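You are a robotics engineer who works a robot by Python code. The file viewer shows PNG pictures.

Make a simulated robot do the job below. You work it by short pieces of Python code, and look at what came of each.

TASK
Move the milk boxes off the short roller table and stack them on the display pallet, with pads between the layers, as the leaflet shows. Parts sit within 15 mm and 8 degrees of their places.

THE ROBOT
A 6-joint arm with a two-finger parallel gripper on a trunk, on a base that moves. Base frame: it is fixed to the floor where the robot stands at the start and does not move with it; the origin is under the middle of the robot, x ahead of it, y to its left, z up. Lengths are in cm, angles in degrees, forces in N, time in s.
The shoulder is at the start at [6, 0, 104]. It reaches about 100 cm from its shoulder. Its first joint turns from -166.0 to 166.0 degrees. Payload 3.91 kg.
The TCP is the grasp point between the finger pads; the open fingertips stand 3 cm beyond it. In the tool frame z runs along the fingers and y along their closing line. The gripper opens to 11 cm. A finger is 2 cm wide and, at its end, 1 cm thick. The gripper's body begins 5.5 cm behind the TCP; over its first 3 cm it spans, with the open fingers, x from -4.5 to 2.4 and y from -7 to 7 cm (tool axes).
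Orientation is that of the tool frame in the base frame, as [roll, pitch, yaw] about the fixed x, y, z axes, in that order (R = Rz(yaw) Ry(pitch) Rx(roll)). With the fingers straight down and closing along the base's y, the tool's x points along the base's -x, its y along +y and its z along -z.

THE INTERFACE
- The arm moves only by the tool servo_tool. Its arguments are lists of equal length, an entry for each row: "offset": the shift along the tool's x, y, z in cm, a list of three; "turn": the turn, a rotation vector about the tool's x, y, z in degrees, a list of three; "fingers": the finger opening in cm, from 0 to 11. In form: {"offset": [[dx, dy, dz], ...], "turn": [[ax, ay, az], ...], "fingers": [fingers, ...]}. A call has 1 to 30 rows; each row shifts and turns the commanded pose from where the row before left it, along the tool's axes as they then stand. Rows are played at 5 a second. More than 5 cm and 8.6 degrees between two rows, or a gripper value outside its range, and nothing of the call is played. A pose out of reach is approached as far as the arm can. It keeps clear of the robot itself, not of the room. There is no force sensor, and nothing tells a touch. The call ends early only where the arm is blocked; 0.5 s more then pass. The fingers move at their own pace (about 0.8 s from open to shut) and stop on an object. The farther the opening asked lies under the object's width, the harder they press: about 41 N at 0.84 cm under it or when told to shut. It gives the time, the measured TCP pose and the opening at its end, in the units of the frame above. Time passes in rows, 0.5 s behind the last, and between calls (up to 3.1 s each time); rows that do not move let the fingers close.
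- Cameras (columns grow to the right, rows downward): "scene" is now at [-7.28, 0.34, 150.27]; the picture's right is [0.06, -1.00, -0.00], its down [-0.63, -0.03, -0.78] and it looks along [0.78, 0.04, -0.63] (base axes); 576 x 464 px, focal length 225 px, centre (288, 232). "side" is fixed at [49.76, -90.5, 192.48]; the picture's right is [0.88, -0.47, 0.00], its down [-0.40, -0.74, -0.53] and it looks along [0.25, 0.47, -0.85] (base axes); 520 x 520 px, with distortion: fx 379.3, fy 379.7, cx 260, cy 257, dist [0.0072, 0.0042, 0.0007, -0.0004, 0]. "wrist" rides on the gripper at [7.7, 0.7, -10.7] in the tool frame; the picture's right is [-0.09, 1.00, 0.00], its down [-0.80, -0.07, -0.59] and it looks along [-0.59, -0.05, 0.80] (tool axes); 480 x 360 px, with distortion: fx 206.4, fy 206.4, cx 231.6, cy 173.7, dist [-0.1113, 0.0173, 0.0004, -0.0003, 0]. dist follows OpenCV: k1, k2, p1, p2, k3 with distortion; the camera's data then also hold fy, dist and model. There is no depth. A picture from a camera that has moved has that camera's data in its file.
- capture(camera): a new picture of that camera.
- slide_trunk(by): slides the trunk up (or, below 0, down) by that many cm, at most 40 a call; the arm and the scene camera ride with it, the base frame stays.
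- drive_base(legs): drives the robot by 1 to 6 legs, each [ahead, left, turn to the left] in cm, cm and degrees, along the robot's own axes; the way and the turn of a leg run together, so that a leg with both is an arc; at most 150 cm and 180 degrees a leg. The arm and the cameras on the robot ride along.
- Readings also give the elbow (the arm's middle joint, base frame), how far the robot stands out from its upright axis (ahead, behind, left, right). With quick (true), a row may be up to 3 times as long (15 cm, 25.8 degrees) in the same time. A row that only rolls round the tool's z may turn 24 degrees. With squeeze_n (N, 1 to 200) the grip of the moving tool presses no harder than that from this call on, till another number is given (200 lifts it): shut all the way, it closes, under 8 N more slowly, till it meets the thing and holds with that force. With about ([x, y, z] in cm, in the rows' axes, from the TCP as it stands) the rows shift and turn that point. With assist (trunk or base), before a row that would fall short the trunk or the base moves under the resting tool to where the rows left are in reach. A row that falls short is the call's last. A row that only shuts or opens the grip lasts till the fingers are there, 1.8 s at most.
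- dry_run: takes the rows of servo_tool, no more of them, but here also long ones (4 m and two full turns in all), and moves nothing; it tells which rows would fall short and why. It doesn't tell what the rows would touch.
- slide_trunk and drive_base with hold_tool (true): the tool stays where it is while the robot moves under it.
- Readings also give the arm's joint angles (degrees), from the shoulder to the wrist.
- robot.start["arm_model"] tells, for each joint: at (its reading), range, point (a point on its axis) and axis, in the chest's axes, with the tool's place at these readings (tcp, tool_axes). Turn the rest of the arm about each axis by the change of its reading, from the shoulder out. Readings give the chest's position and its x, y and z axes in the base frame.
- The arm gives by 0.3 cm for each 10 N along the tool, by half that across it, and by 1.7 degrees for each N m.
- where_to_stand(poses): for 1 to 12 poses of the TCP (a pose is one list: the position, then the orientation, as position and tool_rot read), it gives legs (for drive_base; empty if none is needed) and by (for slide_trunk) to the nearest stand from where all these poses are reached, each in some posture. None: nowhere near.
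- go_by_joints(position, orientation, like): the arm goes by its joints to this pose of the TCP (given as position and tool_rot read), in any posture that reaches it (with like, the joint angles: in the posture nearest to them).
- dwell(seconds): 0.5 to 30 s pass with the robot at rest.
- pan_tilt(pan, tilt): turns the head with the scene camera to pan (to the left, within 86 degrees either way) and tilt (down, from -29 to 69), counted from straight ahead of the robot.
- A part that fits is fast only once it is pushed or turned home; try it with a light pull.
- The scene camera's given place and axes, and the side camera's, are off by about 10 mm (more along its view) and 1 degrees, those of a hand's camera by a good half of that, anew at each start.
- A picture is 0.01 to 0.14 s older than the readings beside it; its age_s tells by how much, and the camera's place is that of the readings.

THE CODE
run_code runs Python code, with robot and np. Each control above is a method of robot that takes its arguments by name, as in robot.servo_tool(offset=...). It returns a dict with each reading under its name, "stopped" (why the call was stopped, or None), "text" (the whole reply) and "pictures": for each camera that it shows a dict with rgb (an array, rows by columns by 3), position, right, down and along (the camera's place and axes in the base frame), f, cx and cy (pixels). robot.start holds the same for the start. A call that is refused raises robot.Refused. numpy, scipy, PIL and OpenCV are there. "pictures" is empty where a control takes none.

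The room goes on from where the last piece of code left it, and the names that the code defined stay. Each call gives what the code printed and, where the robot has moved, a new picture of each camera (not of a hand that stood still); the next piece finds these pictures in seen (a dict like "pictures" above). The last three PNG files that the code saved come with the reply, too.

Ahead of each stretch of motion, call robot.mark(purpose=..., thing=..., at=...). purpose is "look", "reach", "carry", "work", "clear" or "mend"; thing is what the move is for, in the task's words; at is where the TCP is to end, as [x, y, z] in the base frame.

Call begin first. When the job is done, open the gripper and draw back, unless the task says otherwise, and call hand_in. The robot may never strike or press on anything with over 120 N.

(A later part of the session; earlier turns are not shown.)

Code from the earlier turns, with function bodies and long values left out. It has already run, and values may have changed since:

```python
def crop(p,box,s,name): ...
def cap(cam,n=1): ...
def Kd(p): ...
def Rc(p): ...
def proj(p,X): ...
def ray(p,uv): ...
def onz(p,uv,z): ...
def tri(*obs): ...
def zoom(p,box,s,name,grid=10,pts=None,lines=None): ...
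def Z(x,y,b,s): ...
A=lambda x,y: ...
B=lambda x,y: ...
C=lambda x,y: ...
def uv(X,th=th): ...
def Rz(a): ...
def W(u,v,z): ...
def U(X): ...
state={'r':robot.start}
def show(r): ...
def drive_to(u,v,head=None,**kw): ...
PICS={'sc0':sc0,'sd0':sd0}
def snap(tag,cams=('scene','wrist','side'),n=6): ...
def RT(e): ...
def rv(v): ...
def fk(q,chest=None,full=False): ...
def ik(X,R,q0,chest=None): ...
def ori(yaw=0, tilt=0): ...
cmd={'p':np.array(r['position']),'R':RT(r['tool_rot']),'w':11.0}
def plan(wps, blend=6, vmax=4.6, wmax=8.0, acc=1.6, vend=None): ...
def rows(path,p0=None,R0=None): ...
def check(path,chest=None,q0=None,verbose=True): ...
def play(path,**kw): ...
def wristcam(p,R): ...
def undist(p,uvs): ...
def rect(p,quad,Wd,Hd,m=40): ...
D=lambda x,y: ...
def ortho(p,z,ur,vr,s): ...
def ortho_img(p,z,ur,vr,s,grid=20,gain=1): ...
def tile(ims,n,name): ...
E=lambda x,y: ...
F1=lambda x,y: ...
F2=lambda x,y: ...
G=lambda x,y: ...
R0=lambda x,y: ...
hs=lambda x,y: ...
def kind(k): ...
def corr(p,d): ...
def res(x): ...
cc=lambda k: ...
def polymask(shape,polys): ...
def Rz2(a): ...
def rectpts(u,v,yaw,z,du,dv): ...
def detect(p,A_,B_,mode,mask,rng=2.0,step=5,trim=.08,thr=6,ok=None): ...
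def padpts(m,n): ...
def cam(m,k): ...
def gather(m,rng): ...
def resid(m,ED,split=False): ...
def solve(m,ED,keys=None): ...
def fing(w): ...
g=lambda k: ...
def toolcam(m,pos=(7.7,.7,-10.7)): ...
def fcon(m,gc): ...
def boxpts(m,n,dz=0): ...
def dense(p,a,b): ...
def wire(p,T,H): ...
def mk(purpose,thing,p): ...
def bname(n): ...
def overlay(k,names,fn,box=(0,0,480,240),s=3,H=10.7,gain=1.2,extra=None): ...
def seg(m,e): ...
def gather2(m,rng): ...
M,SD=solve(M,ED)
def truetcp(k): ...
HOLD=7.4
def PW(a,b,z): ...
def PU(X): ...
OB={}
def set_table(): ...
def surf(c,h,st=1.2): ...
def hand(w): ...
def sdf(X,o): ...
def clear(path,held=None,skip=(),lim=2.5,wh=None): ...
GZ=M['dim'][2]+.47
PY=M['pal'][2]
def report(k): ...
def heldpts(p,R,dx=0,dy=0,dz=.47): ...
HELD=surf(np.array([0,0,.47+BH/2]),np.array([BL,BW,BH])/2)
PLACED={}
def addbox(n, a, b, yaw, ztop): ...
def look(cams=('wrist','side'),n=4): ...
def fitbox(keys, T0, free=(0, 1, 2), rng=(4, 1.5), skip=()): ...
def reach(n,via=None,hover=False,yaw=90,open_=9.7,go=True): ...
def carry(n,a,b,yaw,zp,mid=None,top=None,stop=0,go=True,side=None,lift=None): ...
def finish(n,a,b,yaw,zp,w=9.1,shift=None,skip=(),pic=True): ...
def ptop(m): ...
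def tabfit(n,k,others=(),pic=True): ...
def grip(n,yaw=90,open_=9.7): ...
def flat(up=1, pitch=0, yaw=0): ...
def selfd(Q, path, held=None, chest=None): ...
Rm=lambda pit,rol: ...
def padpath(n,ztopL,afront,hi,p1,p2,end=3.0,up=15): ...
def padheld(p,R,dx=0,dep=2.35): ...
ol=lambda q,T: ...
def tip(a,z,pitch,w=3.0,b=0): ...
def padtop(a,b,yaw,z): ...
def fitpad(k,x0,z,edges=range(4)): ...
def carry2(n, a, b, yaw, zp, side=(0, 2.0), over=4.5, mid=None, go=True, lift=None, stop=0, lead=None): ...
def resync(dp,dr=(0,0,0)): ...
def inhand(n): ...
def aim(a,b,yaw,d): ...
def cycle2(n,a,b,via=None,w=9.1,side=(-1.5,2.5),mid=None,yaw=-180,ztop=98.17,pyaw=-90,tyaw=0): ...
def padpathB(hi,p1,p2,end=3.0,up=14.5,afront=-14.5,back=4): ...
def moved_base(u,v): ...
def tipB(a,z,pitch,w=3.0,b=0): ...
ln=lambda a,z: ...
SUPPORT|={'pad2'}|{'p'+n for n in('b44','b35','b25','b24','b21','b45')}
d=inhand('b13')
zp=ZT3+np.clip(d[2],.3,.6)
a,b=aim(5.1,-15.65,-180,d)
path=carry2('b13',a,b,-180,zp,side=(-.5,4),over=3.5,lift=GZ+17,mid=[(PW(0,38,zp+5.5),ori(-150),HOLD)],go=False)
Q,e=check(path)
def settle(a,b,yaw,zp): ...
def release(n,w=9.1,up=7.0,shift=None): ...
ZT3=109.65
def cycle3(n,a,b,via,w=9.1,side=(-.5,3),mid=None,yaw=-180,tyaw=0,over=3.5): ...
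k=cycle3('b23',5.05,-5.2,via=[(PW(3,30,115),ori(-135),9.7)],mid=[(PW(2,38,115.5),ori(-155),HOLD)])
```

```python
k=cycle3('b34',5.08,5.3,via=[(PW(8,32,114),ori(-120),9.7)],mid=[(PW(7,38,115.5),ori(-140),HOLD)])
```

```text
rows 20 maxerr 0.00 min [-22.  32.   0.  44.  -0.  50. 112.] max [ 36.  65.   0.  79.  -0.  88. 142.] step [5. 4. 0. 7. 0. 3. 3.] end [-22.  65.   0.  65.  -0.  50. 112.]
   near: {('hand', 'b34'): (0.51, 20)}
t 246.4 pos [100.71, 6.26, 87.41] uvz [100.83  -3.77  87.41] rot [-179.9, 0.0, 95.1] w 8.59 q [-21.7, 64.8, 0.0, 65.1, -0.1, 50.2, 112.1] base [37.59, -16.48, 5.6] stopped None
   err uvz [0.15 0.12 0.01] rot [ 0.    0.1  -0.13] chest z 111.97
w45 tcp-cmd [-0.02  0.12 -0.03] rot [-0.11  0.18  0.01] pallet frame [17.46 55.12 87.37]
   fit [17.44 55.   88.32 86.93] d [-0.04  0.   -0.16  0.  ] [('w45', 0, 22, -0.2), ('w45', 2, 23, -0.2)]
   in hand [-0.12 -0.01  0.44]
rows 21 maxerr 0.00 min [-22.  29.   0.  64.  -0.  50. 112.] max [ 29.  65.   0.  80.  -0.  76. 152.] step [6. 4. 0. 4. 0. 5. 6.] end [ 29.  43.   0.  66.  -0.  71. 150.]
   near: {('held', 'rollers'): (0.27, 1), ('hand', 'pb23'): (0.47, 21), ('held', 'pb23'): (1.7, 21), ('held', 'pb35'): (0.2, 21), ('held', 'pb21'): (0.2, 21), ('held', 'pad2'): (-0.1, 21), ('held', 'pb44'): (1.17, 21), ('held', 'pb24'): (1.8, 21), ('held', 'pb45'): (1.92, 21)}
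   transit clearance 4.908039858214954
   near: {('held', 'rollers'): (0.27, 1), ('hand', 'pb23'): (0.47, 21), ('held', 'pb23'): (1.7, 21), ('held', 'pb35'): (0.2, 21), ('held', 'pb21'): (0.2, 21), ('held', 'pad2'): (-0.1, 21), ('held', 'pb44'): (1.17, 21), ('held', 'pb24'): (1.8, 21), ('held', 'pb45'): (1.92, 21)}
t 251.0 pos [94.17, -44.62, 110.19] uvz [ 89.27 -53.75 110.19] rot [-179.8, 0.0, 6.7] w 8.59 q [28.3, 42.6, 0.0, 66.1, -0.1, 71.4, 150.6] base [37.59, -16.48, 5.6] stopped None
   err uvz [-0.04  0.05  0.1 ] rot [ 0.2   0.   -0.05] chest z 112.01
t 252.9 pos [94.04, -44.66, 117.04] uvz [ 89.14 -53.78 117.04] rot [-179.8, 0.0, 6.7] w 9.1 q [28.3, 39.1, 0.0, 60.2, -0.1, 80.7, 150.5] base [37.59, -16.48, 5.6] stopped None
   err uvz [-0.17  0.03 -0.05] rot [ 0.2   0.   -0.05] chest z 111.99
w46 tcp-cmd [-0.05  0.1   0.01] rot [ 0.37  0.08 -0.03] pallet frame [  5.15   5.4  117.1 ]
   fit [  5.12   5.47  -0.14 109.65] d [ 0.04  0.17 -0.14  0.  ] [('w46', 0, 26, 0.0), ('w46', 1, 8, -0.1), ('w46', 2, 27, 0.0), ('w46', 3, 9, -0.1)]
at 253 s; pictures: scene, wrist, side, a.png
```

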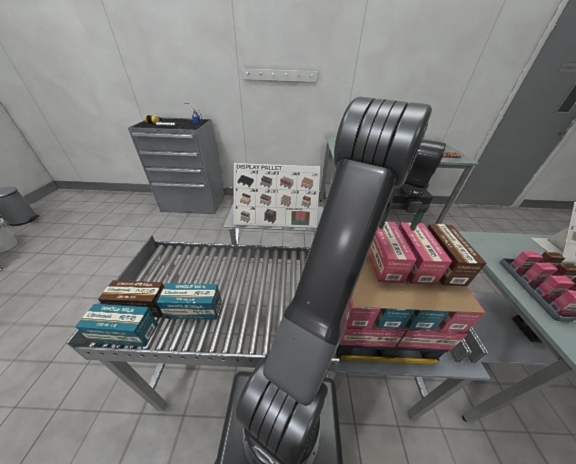

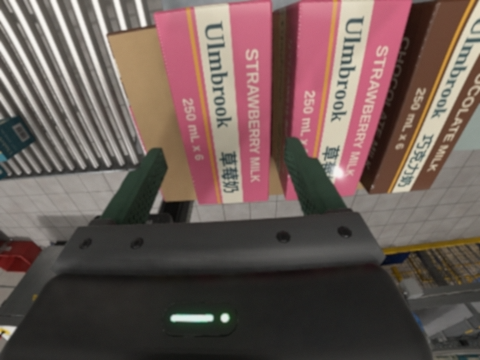

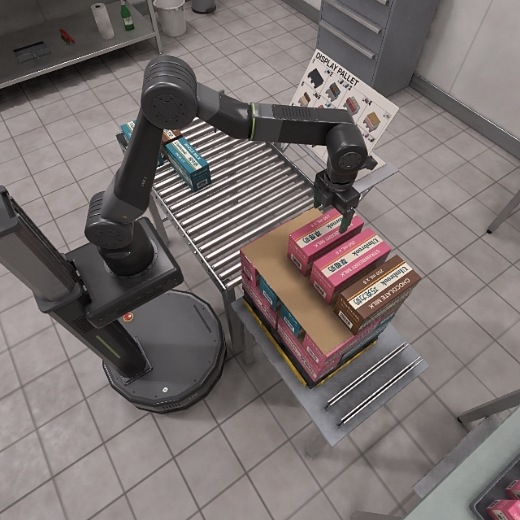

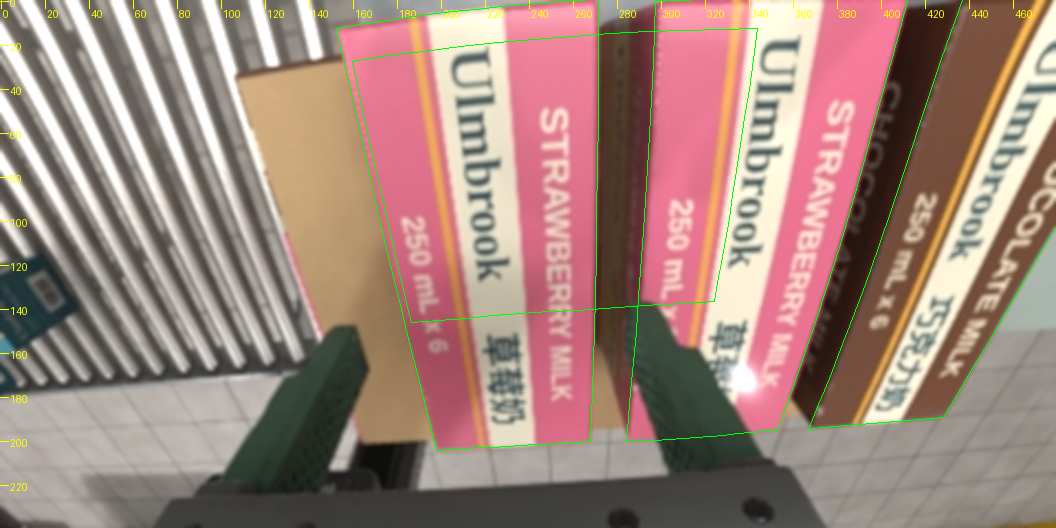

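```python
M['b12'][0]+=.12; M['b11'][0]+=.15; set_table()
k=cycle3('b12',5.05,15.78,via=[(PW(1,36,114),ori(-145),9.7)],mid=[(PW(2,42,115.5),ori(-152),HOLD)])
```

```text
rows 26 maxerr 0.00 min [-63.  23.   0.  45.  -0.  57. 148.] max [ 28.  73.   0.  94.  -0.  81. 159.] step [6. 5. 0. 8. 0. 3. 2.] end [-63.  73.   0.  45.  -0.  62. 151.]
   near: {('hand', 'b11'): (0.47, 26), ('hand', 'b12'): (0.51, 26)}
t 259.6 pos [74.51, 46.02, 87.55] uvz [78.71 38.39 87.55] rot [-180.0, 0.1, 97.2] w 8.59 q [-63.0, 73.3, 0.0, 44.6, 0.0, 62.3, 151.4] base [37.59, -16.48, 5.6] stopped None
   err uvz [0.05 0.03 0.15] rot [-0.1 -0.  -0.2] chest z 111.94
w47 tcp-cmd [0.14 0.19 0.09] rot [-0.16  0.   -0.18] pallet frame [-3.61 97.83 87.49]
   fit [-3.65 97.67 90.9  86.93] d [0.11 0.02 0.26 0.  ] [('w47', 0, 22, 0.0), ('w47', 1, 2, -0.0), ('w47', 2, 24, -0.1)]
   in hand [-0.16 -0.04  0.56]
rows 26 maxerr 0.00 min [-63.  23.   0.  44.   0.  62. 151.] max [ 19.  73.   0.  89.   0.  75. 166.] step [6. 5. 0. 8. 0. 5. 3.] end [ 19.  37.   0.  76.   0.  67. 160.]
   near: {('hand', 'b11'): (1.04, 1), ('held', 'b11'): (1.73, 1), ('held', 'b22'): (1.34, 4), ('held', 'rollers'): (0.25, 1), ('hand', 'pb34'): (0.57, 26), ('held', 'pb34'): (1.61, 26), ('held', 'pb35'): (0.32, 26), ('held', 'pb45'): (0.32, 26), ('held', 'pad2'): (-0.08, 26), ('held', 'pb21'): (1.71, 26)}
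   transit clearance 5.073628540602037
   near: {('hand', 'b11'): (1.04, 1), ('held', 'b11'): (1.73, 1), ('held', 'b22'): (1.34, 4), ('held', 'rollers'): (0.25, 1), ('hand', 'pb34'): (0.57, 26), ('held', 'pb34'): (1.61, 26), ('held', 'pb35'): (0.32, 26), ('held', 'pb45'): (0.32, 26), ('held', 'pad2'): (-0.08, 26), ('held', 'pb21'): (1.71, 26)}
t 265.3 pos [92.94, -34.2, 110.13] uvz [ 89.08 -43.26 110.13] rot [180.0, 0.1, 6.4] w 8.59 q [18.4, 36.1, 0.0, 77.2, -0.3, 66.6, 160.8] base [37.59, -16.48, 5.6] stopped None
   err uvz [-0.05  0.06 -0.08] rot [-0.    0.1  -0.35] chest z 111.97
t 267.2 pos [92.84, -34.14, 117.29] uvz [ 88.99 -43.19 117.29] rot [180.0, 0.1, 6.5] w 9.1 q [18.3, 32.0, 0.0, 71.6, -0.2, 76.4, 160.7] base [37.59, -16.48, 5.6] stopped None
   err uvz [-0.14  0.13  0.08] rot [-0.    0.1  -0.25] chest z 111.96
w48 tcp-cmd [-0.11  0.15 -0.13] rot [ 0.12  0.2  -0.32] pallet frame [  5.1   15.94 117.09]
   fit [  4.98  15.93   0.26 109.65] d [-0.07  0.15  0.26  0.  ] [('w48', 0, 7, 0.3), ('w48', 1, 10, 0.0), ('w48', 2, 26, 0.1), ('w48', 3, 9, 0.4)]
at 267 s; pictures: scene, wrist, side, a.png
```

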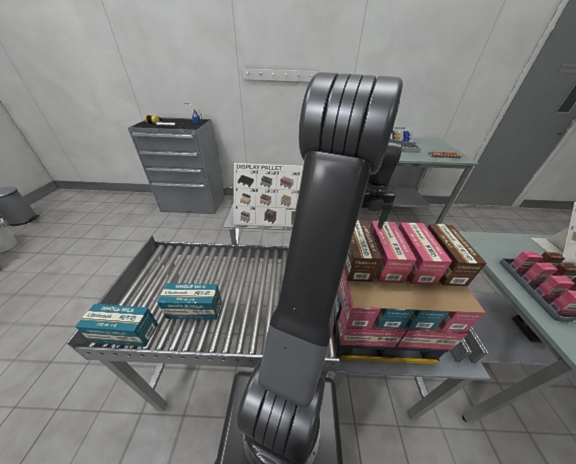

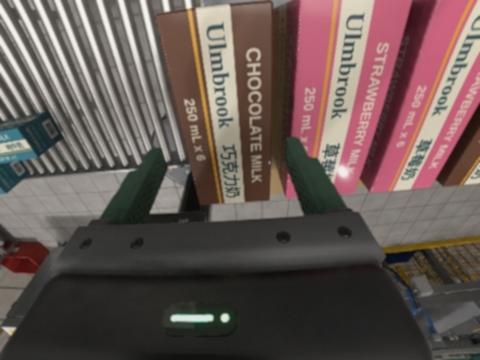

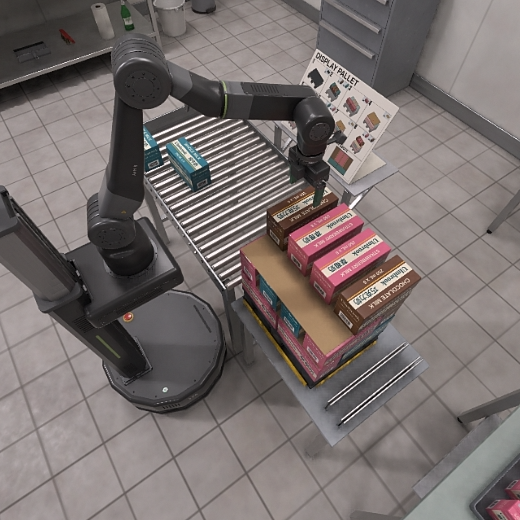

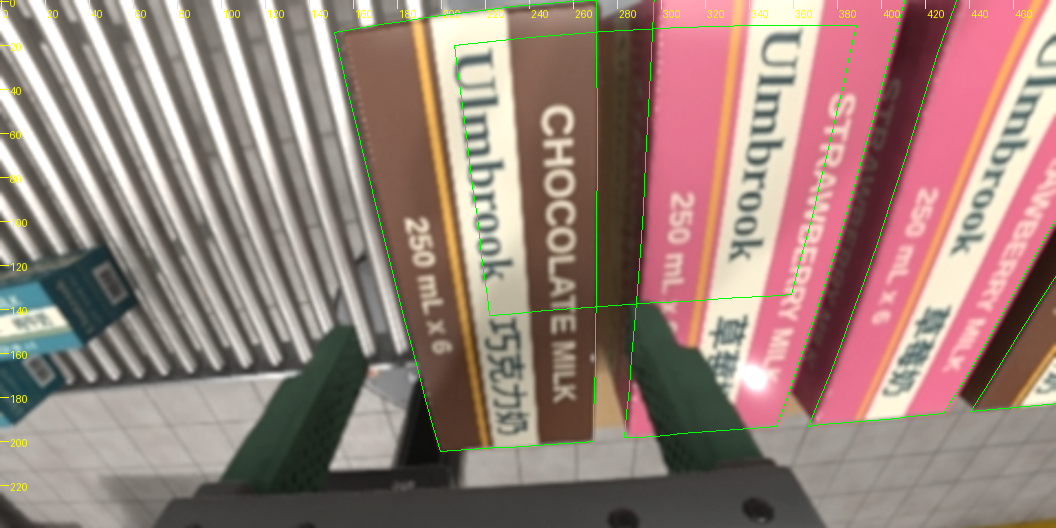

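```python
M['b22'][0]-=.1; M['b22'][1]-=.1; set_table()
k=cycle3('b22',-10.66,-10.15,via=[(PW(0,36,113),ori(-135),9.7)],mid=[(PW(-12,38,115.5),ori(-88.5),HOLD)],yaw=-90,tyaw=90,w=9.0,side=(-1.8,2.5))
```

```text
rows 21 maxerr 0.00 min [-52.  22.   0.  72.  -0.  39. 139.] max [ 18.  58.   0.  98.  -0.  76. 161.] step [6. 4. 0. 5. 0. 3. 4.] end [-52.  58.   0.  83.  -0.  39. 139.]
   near: {('hand', 'pb12'): (2.4, 4), ('hand', 'b22'): (0.51, 21)}
t 272.5 pos [77.02, 25.05, 87.54] uvz [79.13 17.28 87.54] rot [-180.0, 0.1, 98.5] w 8.59 q [-52.0, 58.1, 0.0, 82.7, -0.2, 39.4, 139.1] base [37.59, -16.48, 5.6] stopped None
   err uvz [0.09 0.19 0.14] rot [-0.1  -0.01 -0.35] chest z 112.0
w49 tcp-cmd [0.14 0.24 0.04] rot [-0.16  0.09 -0.39] pallet frame [-3.63 76.61 87.44]
   fit [-3.64 76.39 91.65 86.93] d [ 0.14  0.02 -0.45  0.  ] [('w49', 0, 22, -0.3), ('w49', 1, 2, 0.0), ('w49', 2, 24, -0.2)]
   in hand [-0.22 -0.01  0.51]
rows 27 maxerr 0.00 min [-52.   6.   0.  63.  -0.  39.  39.] max [ 50.  58.   0. 109.   0.  76. 139.] step [9. 5. 0. 7. 0. 6. 9.] end [50. 44.  0. 65. -0. 72. 39.]
   near: {('held', 'b11'): (2.48, 3), ('held', 'rollers'): (0.26, 1), ('hand', 'pb23'): (0.46, 27), ('held', 'pb13'): (1.42, 27), ('held', 'pb23'): (1.42, 27), ('hand', 'pb13'): (0.6, 25), ('held', 'pb34'): (2.0, 25), ('held', 'pb25'): (0.27, 27), ('held', 'pb24'): (0.27, 27), ('held', 'pad2'): (-0.13, 27), ('held', 'pb21'): (1.16, 27)}
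   transit clearance 2.8100796774973666
   near: {('held', 'b11'): (2.48, 3), ('held', 'rollers'): (0.26, 1), ('hand', 'pb23'): (0.46, 27), ('held', 'pb13'): (1.42, 27), ('held', 'pb23'): (1.42, 27), ('hand', 'pb13'): (0.6, 25), ('held', 'pb34'): (2.0, 25), ('held', 'pb25'): (0.27, 27), ('held', 'pb24'): (0.27, 27), ('held', 'pad2'): (-0.13, 27), ('held', 'pb21'): (1.16, 27)}
t 278.4 pos [80.0, -61.5, 110.28] uvz [ 73.5  -69.14 110.28] rot [-180.0, 0.0, 96.6] w 8.59 q [50.0, 42.4, 0.0, 66.2, -0.3, 71.2, 39.1] base [37.59, -16.48, 5.6] stopped None
   err uvz [-0.24  0.18  0.12] rot [-0.    0.   -0.15] chest z 111.86
t 280.7 pos [79.92, -61.59, 117.09] uvz [ 73.41 -69.22 117.09] rot [-180.0, 0.0, 96.6] w 8.99 q [50.0, 39.0, 0.0, 60.2, -0.2, 80.5, 39.0] base [37.59, -16.48, 5.6] stopped None
   err uvz [-0.33  0.1  -0.07] rot [-0.    0.   -0.15] chest z 112.01
w50 tcp-cmd [-0.19  0.19 -0.02] rot [-0.11  0.06 -0.12] pallet frame [-10.84  -9.74 117.15]
   fit [-10.83  -9.97  89.95 109.65] d [-0.17  0.18 -0.05  0.  ] [('w50', 0, 26, 0.2), ('w50', 1, 13, -0.2), ('w50', 2, 26, 0.1), ('w50', 3, 9, -0.3)]
at 281 s; pictures: scene, wrist, side, a.png
```

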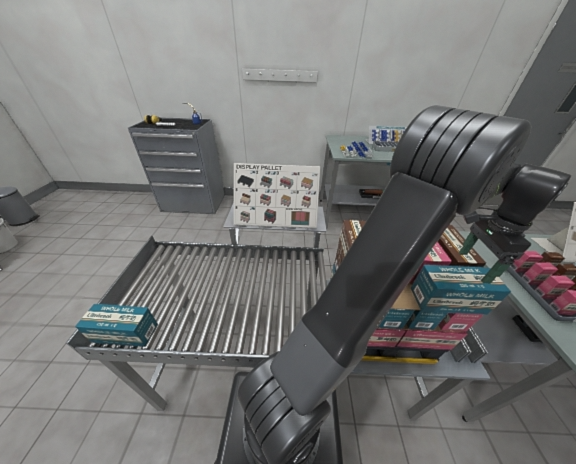

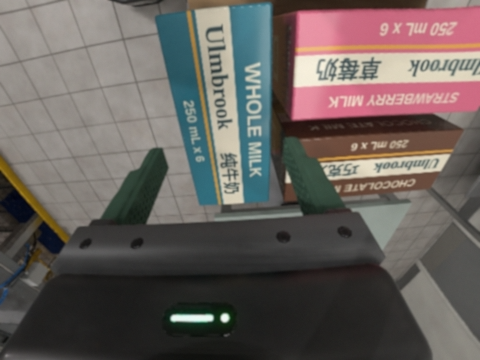

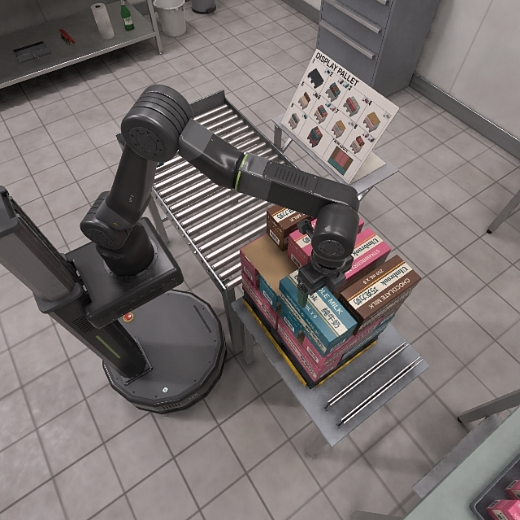

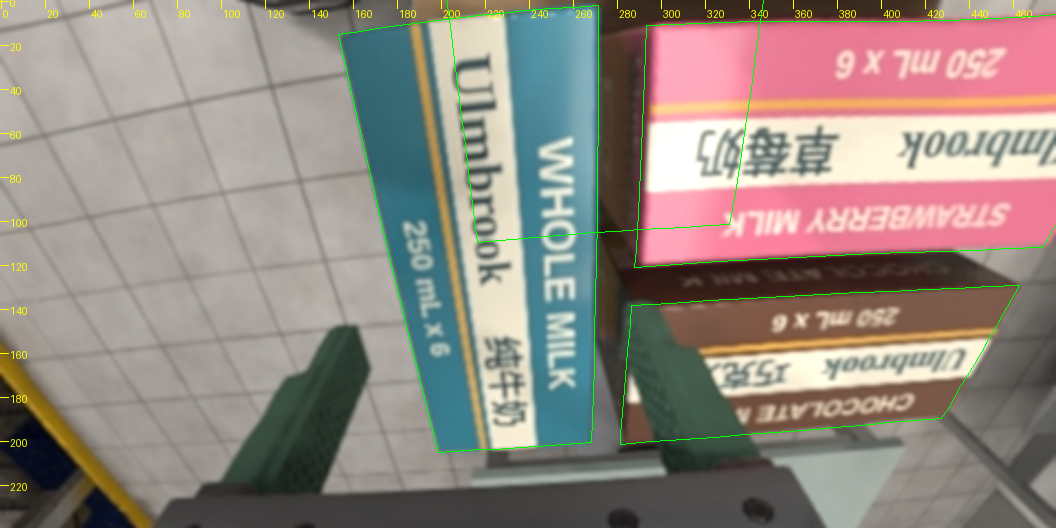

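```python
k=cycle3('b11',-10.55,10.2,via=[(PW(-9,36,115),ori(-90),9.7)],mid=[(PW(-12.5,42,115.5),ori(-89),HOLD)],yaw=-90,tyaw=90,w=9.05,side=(-1.8,3))
```

```text
rows 29 maxerr 0.00 min [-72.  10.   0.  59.  -0.  52.  39.] max [ 50.  67.   0. 109.  -0.  80. 162.] step [8. 5. 0. 8. 0. 3. 8.] end [-72.  67.   0.  59.  -0.  54. 162.]
   near: {('hand', 'b11'): (0.51, 29)}
t 287.3 pos [64.0, 44.92, 87.53] uvz [68.14 38.34 87.53] rot [179.8, -0.2, 94.9] w 8.61 q [-71.3, 67.3, 0.0, 59.1, 0.0, 53.5, 162.0] base [37.59, -16.48, 5.6] stopped None
   err uvz [0.24 0.29 0.13] rot [ 0.2 -0.2 -0.4] chest z 112.03
w51 tcp-cmd [0.24 0.18 0.02] rot [ 0.11 -0.07 -0.42] pallet frame [-14.28  97.71  87.41]
   fit [-14.29  97.47  88.17  86.93] d [ 0.23 -0.07 -0.37  0.  ] [('w51', 0, 22, -0.3), ('w51', 1, 1, 0.0), ('w51', 2, 23, -0.3)]
   in hand [-0.24 -0.01  0.49]
rows 27 maxerr 0.00 min [-71.   4.   0.  58.  -0.  54.  56.] max [ 33.  67.   0. 110.   0.  68. 162.] step [9. 5. 0. 8. 0. 5. 9.] end [33. 26.  0. 94. -0. 60. 56.]
   near: {('held', 'rollers'): (0.26, 1), ('hand', 'pb34'): (0.49, 27), ('hand', 'pb12'): (0.38, 25), ('held', 'pb34'): (1.47, 27), ('held', 'pb12'): (1.33, 27), ('held', 'pb22'): (0.71, 25), ('held', 'pb23'): (1.93, 25), ('held', 'pb21'): (0.25, 27), ('held', 'pb45'): (0.25, 27), ('held', 'pad2'): (-0.15, 27), ('held', 'pb24'): (1.39, 27)}
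   transit clearance 3.163483269673616
   near: {('held', 'rollers'): (0.26, 1), ('hand', 'pb34'): (0.49, 27), ('hand', 'pb12'): (0.38, 25), ('held', 'pb34'): (1.47, 27), ('held', 'pb12'): (1.33, 27), ('held', 'pb22'): (0.71, 25), ('held', 'pb23'): (1.93, 25), ('held', 'pb21'): (0.25, 27), ('held', 'pb45'): (0.25, 27), ('held', 'pad2'): (-0.15, 27), ('held', 'pb24'): (1.39, 27)}
t 293.1 pos [77.98, -41.27, 110.23] uvz [ 73.5  -48.81 110.23] rot [179.9, 0.1, 96.6] w 8.58 q [32.6, 24.9, 0.0, 95.1, -0.2, 59.8, 56.4] base [37.59, -16.48, 5.6] stopped None
   err uvz [0.02 0.14 0.09] rot [-0.1  -0.1  -0.15] chest z 112.04
t 295.8 pos [78.02, -41.25, 116.99] uvz [ 73.54 -48.79 116.99] rot [179.9, 0.0, 96.6] w 9.07 q [32.6, 20.0, 0.0, 89.2, -0.1, 70.6, 56.3] base [37.59, -16.48, 5.6] stopped None
   err uvz [ 0.06  0.16 -0.15] rot [ 0.   -0.1  -0.15] chest z 112.03
w52 tcp-cmd [ 0.04  0.23 -0.22] rot [-0.05 -0.03 -0.06] pallet frame [-10.51  10.67 116.92]
   fit [-10.57  10.45  90.06 109.65] d [-0.02  0.25  0.06  0.  ] [('w52', 0, 26, 0.2), ('w52', 1, 9, -0.0), ('w52', 2, 22, 0.3), ('w52', 3, 9, 0.1)]
at 296 s; pictures: scene, wrist, side, a.png
```

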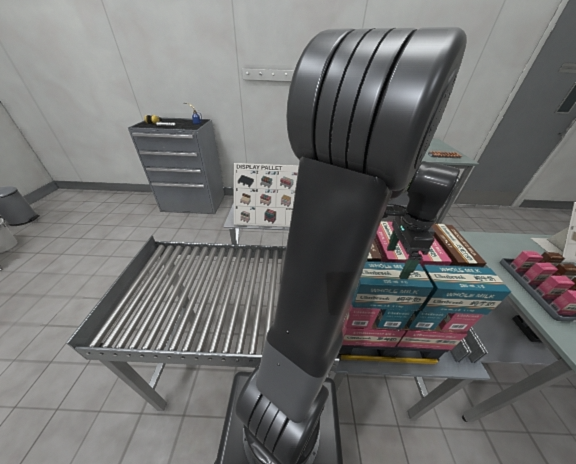

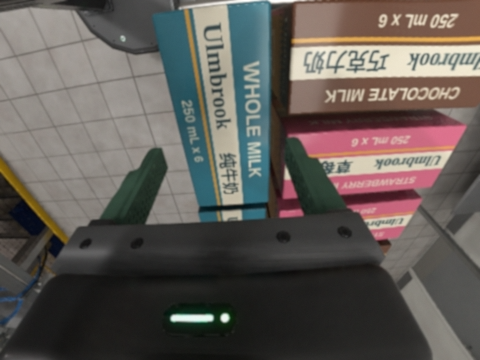

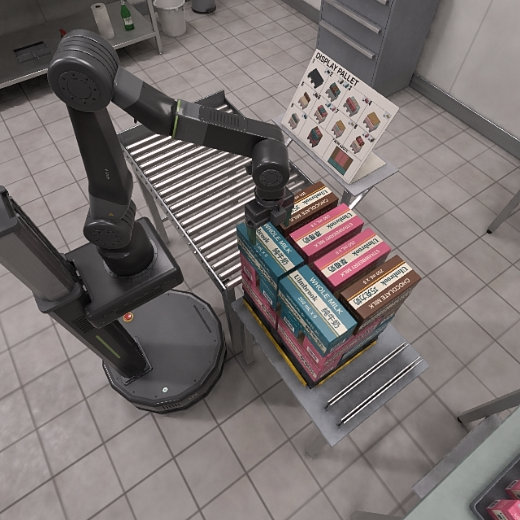

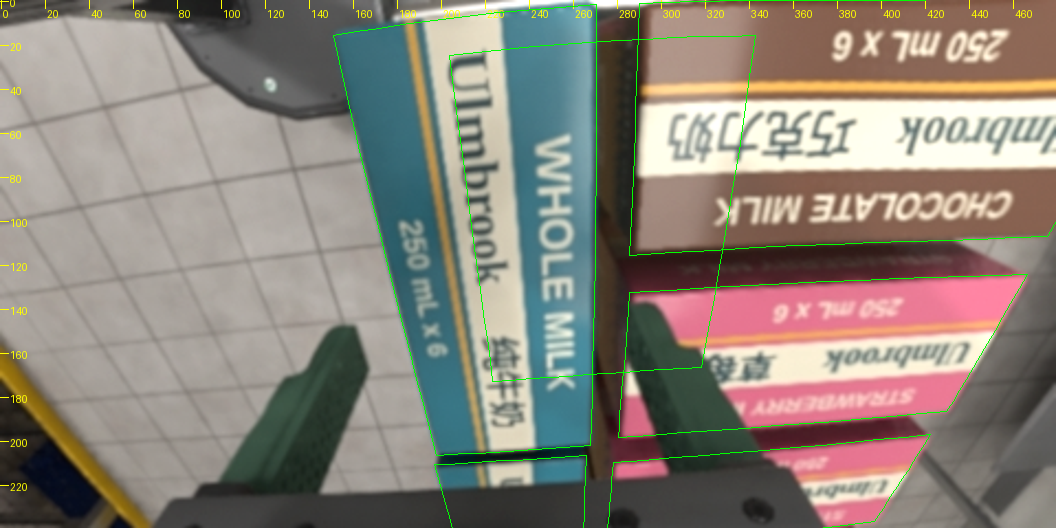

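```python
p1=W(72,-8,121); path=plan([(cmd['p']+[0,0,3.5],cmd['R'],10),(p1,ori(-75),11)],blend=1.7); Q,e=check(path); c=clear(path); selfd(Q,path); assert e<.05
mk('clear','display pallet',p1); play(path); k=look(('wrist','side','scene'),8)
NOM={'b13':(4.4,-15.45),'b23':(4.4,-5.15),'b34':(4.4,5.15),'b12':(4.4,15.45),'b22':(-10,-10),'b11':(-10,10)}
for n in NOM:
    print(n,end=''); x,T=fitbox(['sd'+k],PLACED[n],free=(0,1,2),rng=(2,1.5)); print('      off drawn place by %.2f cm'%np.hypot(*(x[:2]-NOM[n])))
q=cam(M,'sd'+k); ex=[]
for n in PLACED: ex+=[dense(q,ptop(n)[i],ptop(n)[(i+1)%4]) for i in range(4)] if PLACED[n][3]>105 else []
zoom(PICS['sd'+k],(220,165,440,410),5,'a.png',grid=0,lines=None)
zoom(PICS['sc'+k],(320,200,530,390),5.5,'b.png',grid=0)
q=cam(M,'sc'+k); ex=ol(q,rectpts(*M['pal']))[3:]
for n in('b43','b31','b25','b24','b21','b45','b22','b11'):
    T=ptop(n); fr=T[np.argsort(PU(T)[:,0])[:2]]; Bm=fr-[0,0,11.2]; ex+=[dense(q,fr[0],fr[1]),dense(q,fr[0],Bm[0]),dense(q,fr[1],Bm[1])]
zoom(PICS['sc'+k],(320,200,530,390),5.5,'c.png',grid=0,lines=ex)
```

```text
rows 12 maxerr 0.00 min [-34.   2.   0.  87.  -0.  71.  56.] max [ 33.  20.   0. 102.  -0.  76. 108.] step [9. 4. 0. 4. 0. 3. 7.] end [-34.   5.   0. 100.  -0.  76. 108.]
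   near: {}
   self: {}
t 298.6 pos [72.68, -0.66, 120.92] uvz [ 72.26  -7.88 120.92] rot [179.8, 0.2, 110.2] w 10.94 q [-33.5, 5.4, 0.0, 99.3, -0.4, 75.2, 108.9] base [37.59, -16.48, 5.6] stopped None
   err uvz [ 0.26  0.12 -0.08] rot [-0.14 -0.24 -0.5 ] chest z 112.16
b13   fit [  5.01 -15.67   0.51 109.65] d [0.06 0.03 0.51 0.  ] [('sd53', 0, 9, 0.8), ('sd53', 1, 5, 0.3), ('sd53', 2, 10, 0.3), ('sd53', 3, 5, 0.2)]
      off drawn place by 0.65 cm
b23   fit [  5.07  -5.24   0.45 109.65] d [ 0.1  -0.12  0.18  0.  ] [('sd53', 0, 9, 0.2), ('sd53', 1, 4, 0.2), ('sd53', 2, 9, 0.2), ('sd53', 3, 4, 0.2)]
      off drawn place by 0.67 cm
b34   fit [  5.21   5.32  -0.09 109.65] d [ 0.09 -0.15  0.04  0.  ] [('sd53', 0, 9, 0.2), ('sd53', 1, 4, 0.2), ('sd53', 2, 9, 0.1), ('sd53', 3, 4, 0.2)]
      off drawn place by 0.82 cm
b12   fit [  5.05  15.82  -0.19 109.65] d [ 0.06 -0.12 -0.45  0.  ] [('sd53', 0, 8, 0.0), ('sd53', 1, 4, 0.2), ('sd53', 2, 8, 0.1), ('sd53', 3, 4, 0.3)]
      off drawn place by 0.74 cm
b22   fit [-10.81 -10.06  89.98 109.65] d [ 0.02 -0.09  0.04  0.  ] [('sd53', 0, 11, 0.4), ('sd53', 1, 4, 0.5), ('sd53', 2, 11, 0.4), ('sd53', 3, 5, 0.3)]
      off drawn place by 0.81 cm
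b11   fit [-10.52  10.47  90.12 109.65] d [0.05 0.02 0.06 0.  ] [('sd53', 0, 9, 0.1), ('sd53', 1, 4, 0.2), ('sd53', 2, 9, 0.2), ('sd53', 3, 4, 0.1)]
      off drawn place by 0.70 cm
at 299 s; pictures: scene, wrist, side, a.png, b.png, c.png
```

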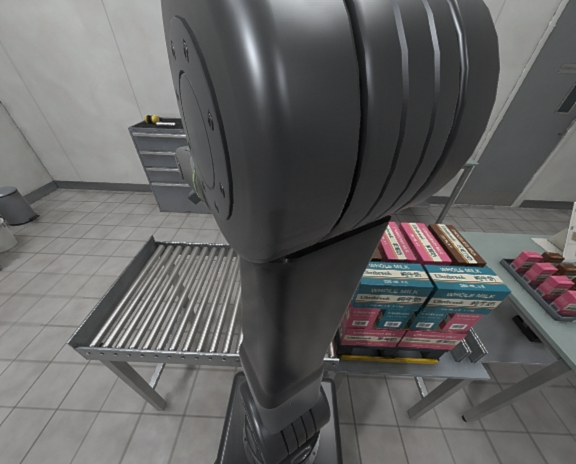

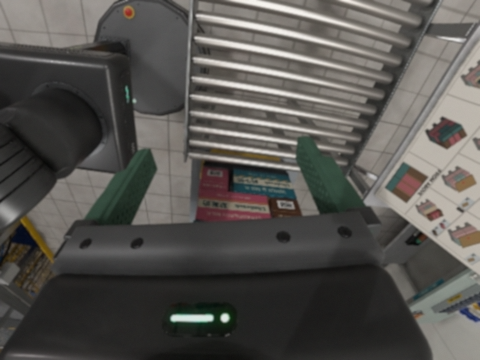

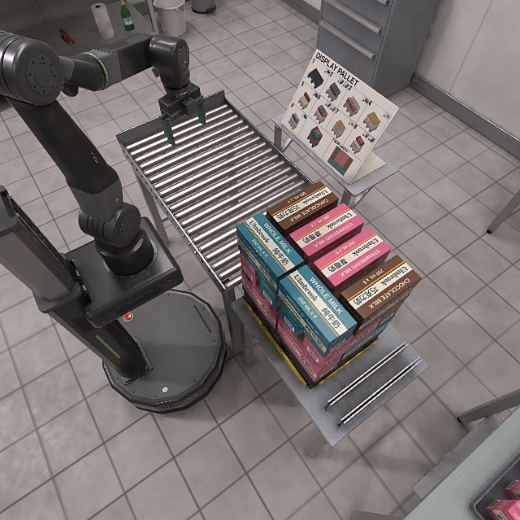

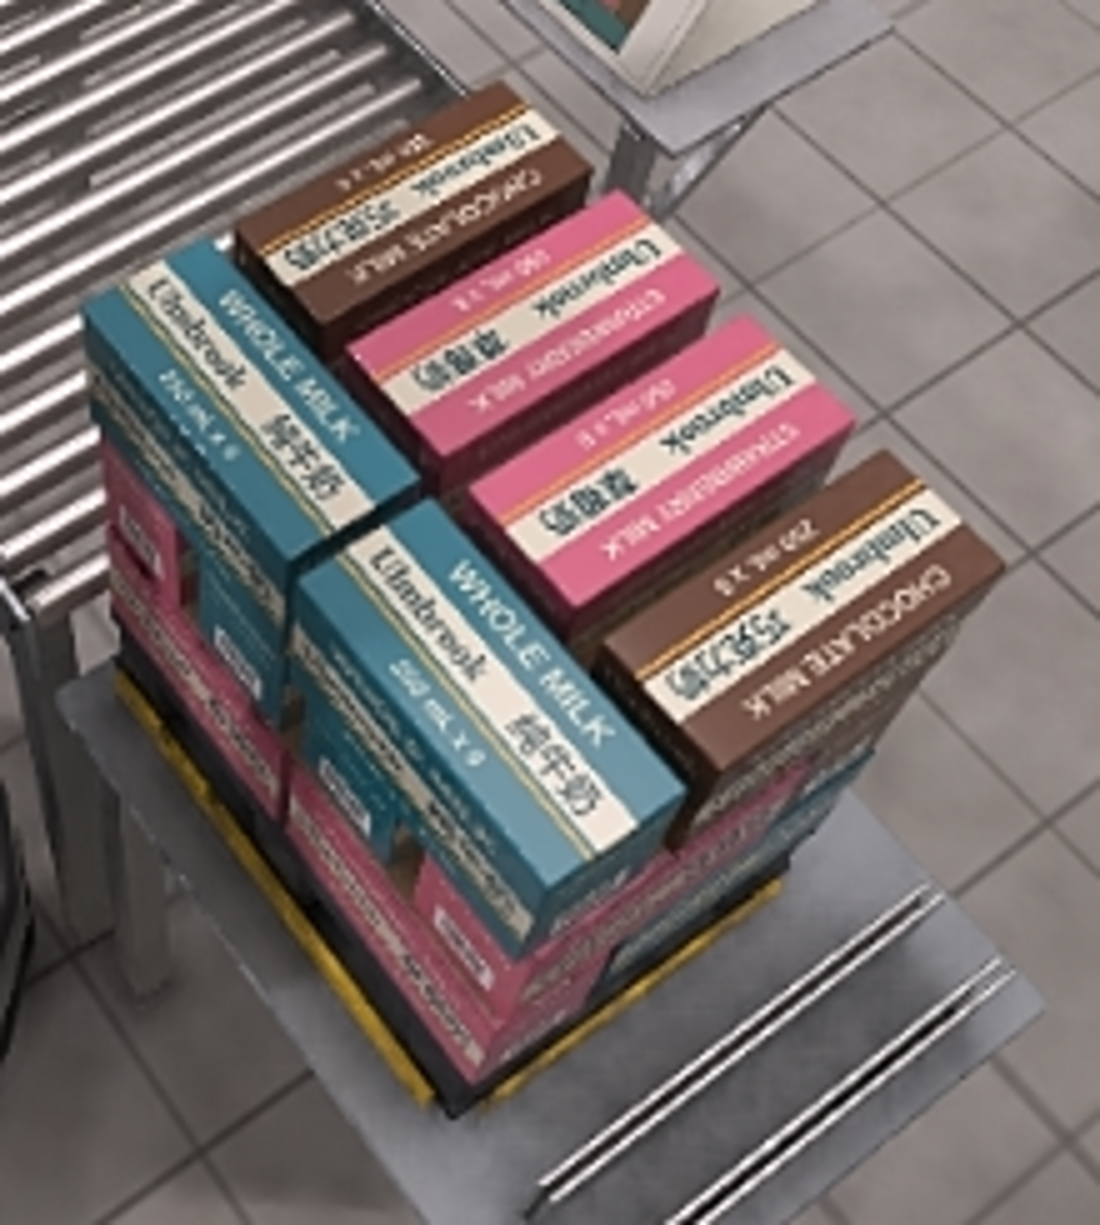

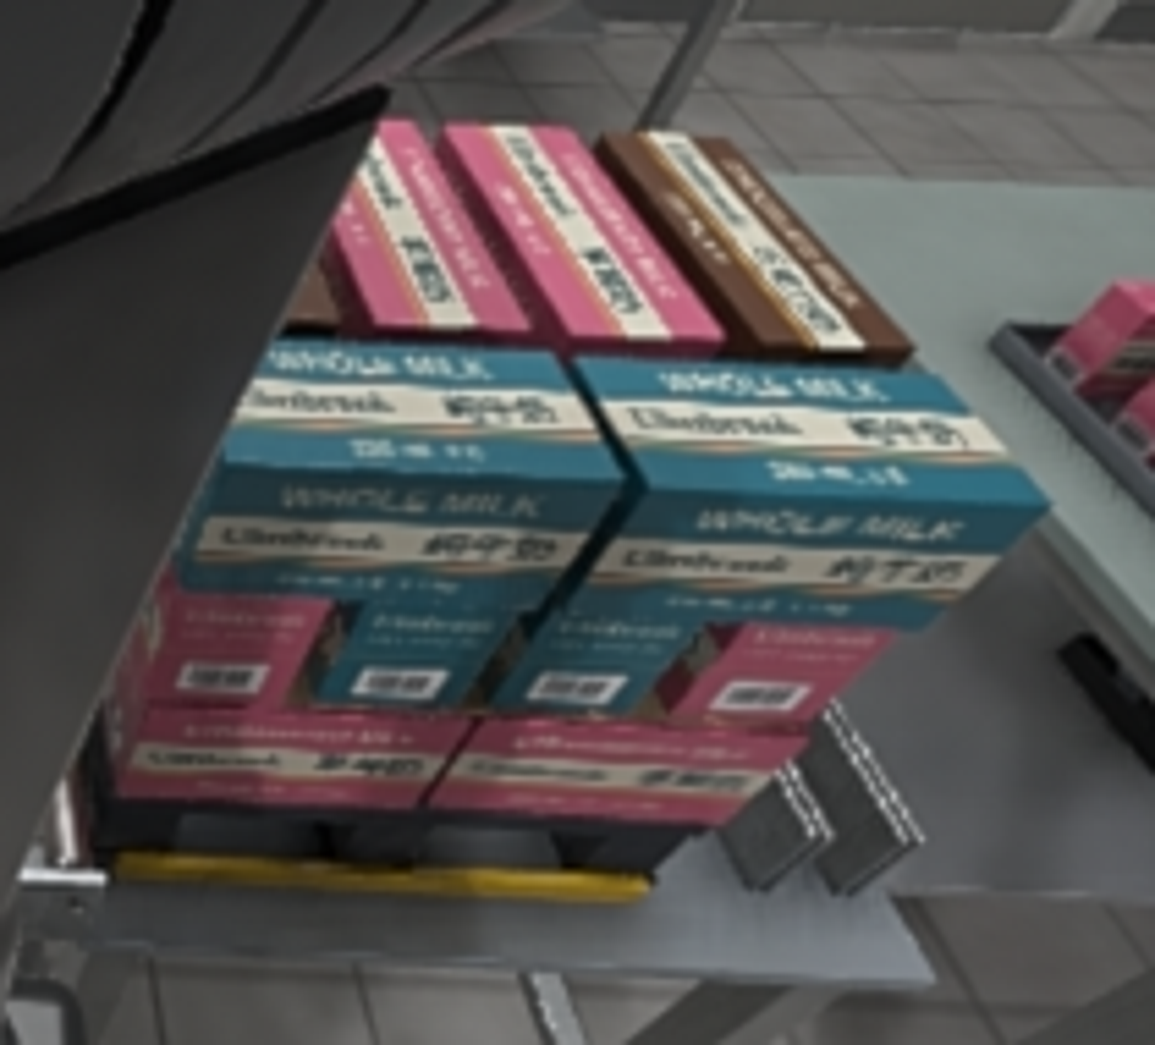

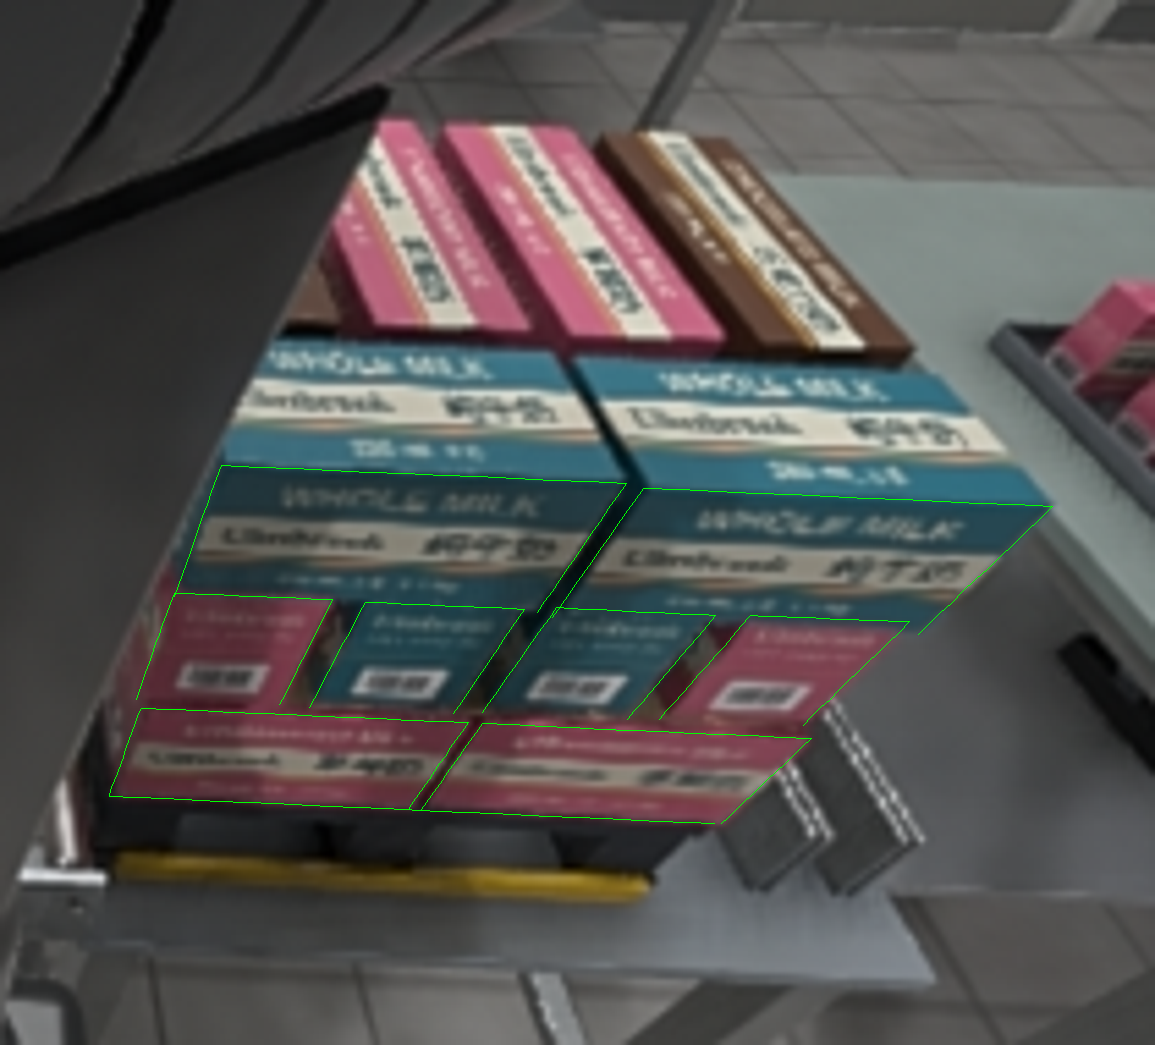

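Request:
hand_in()

```text
Handed in.
```

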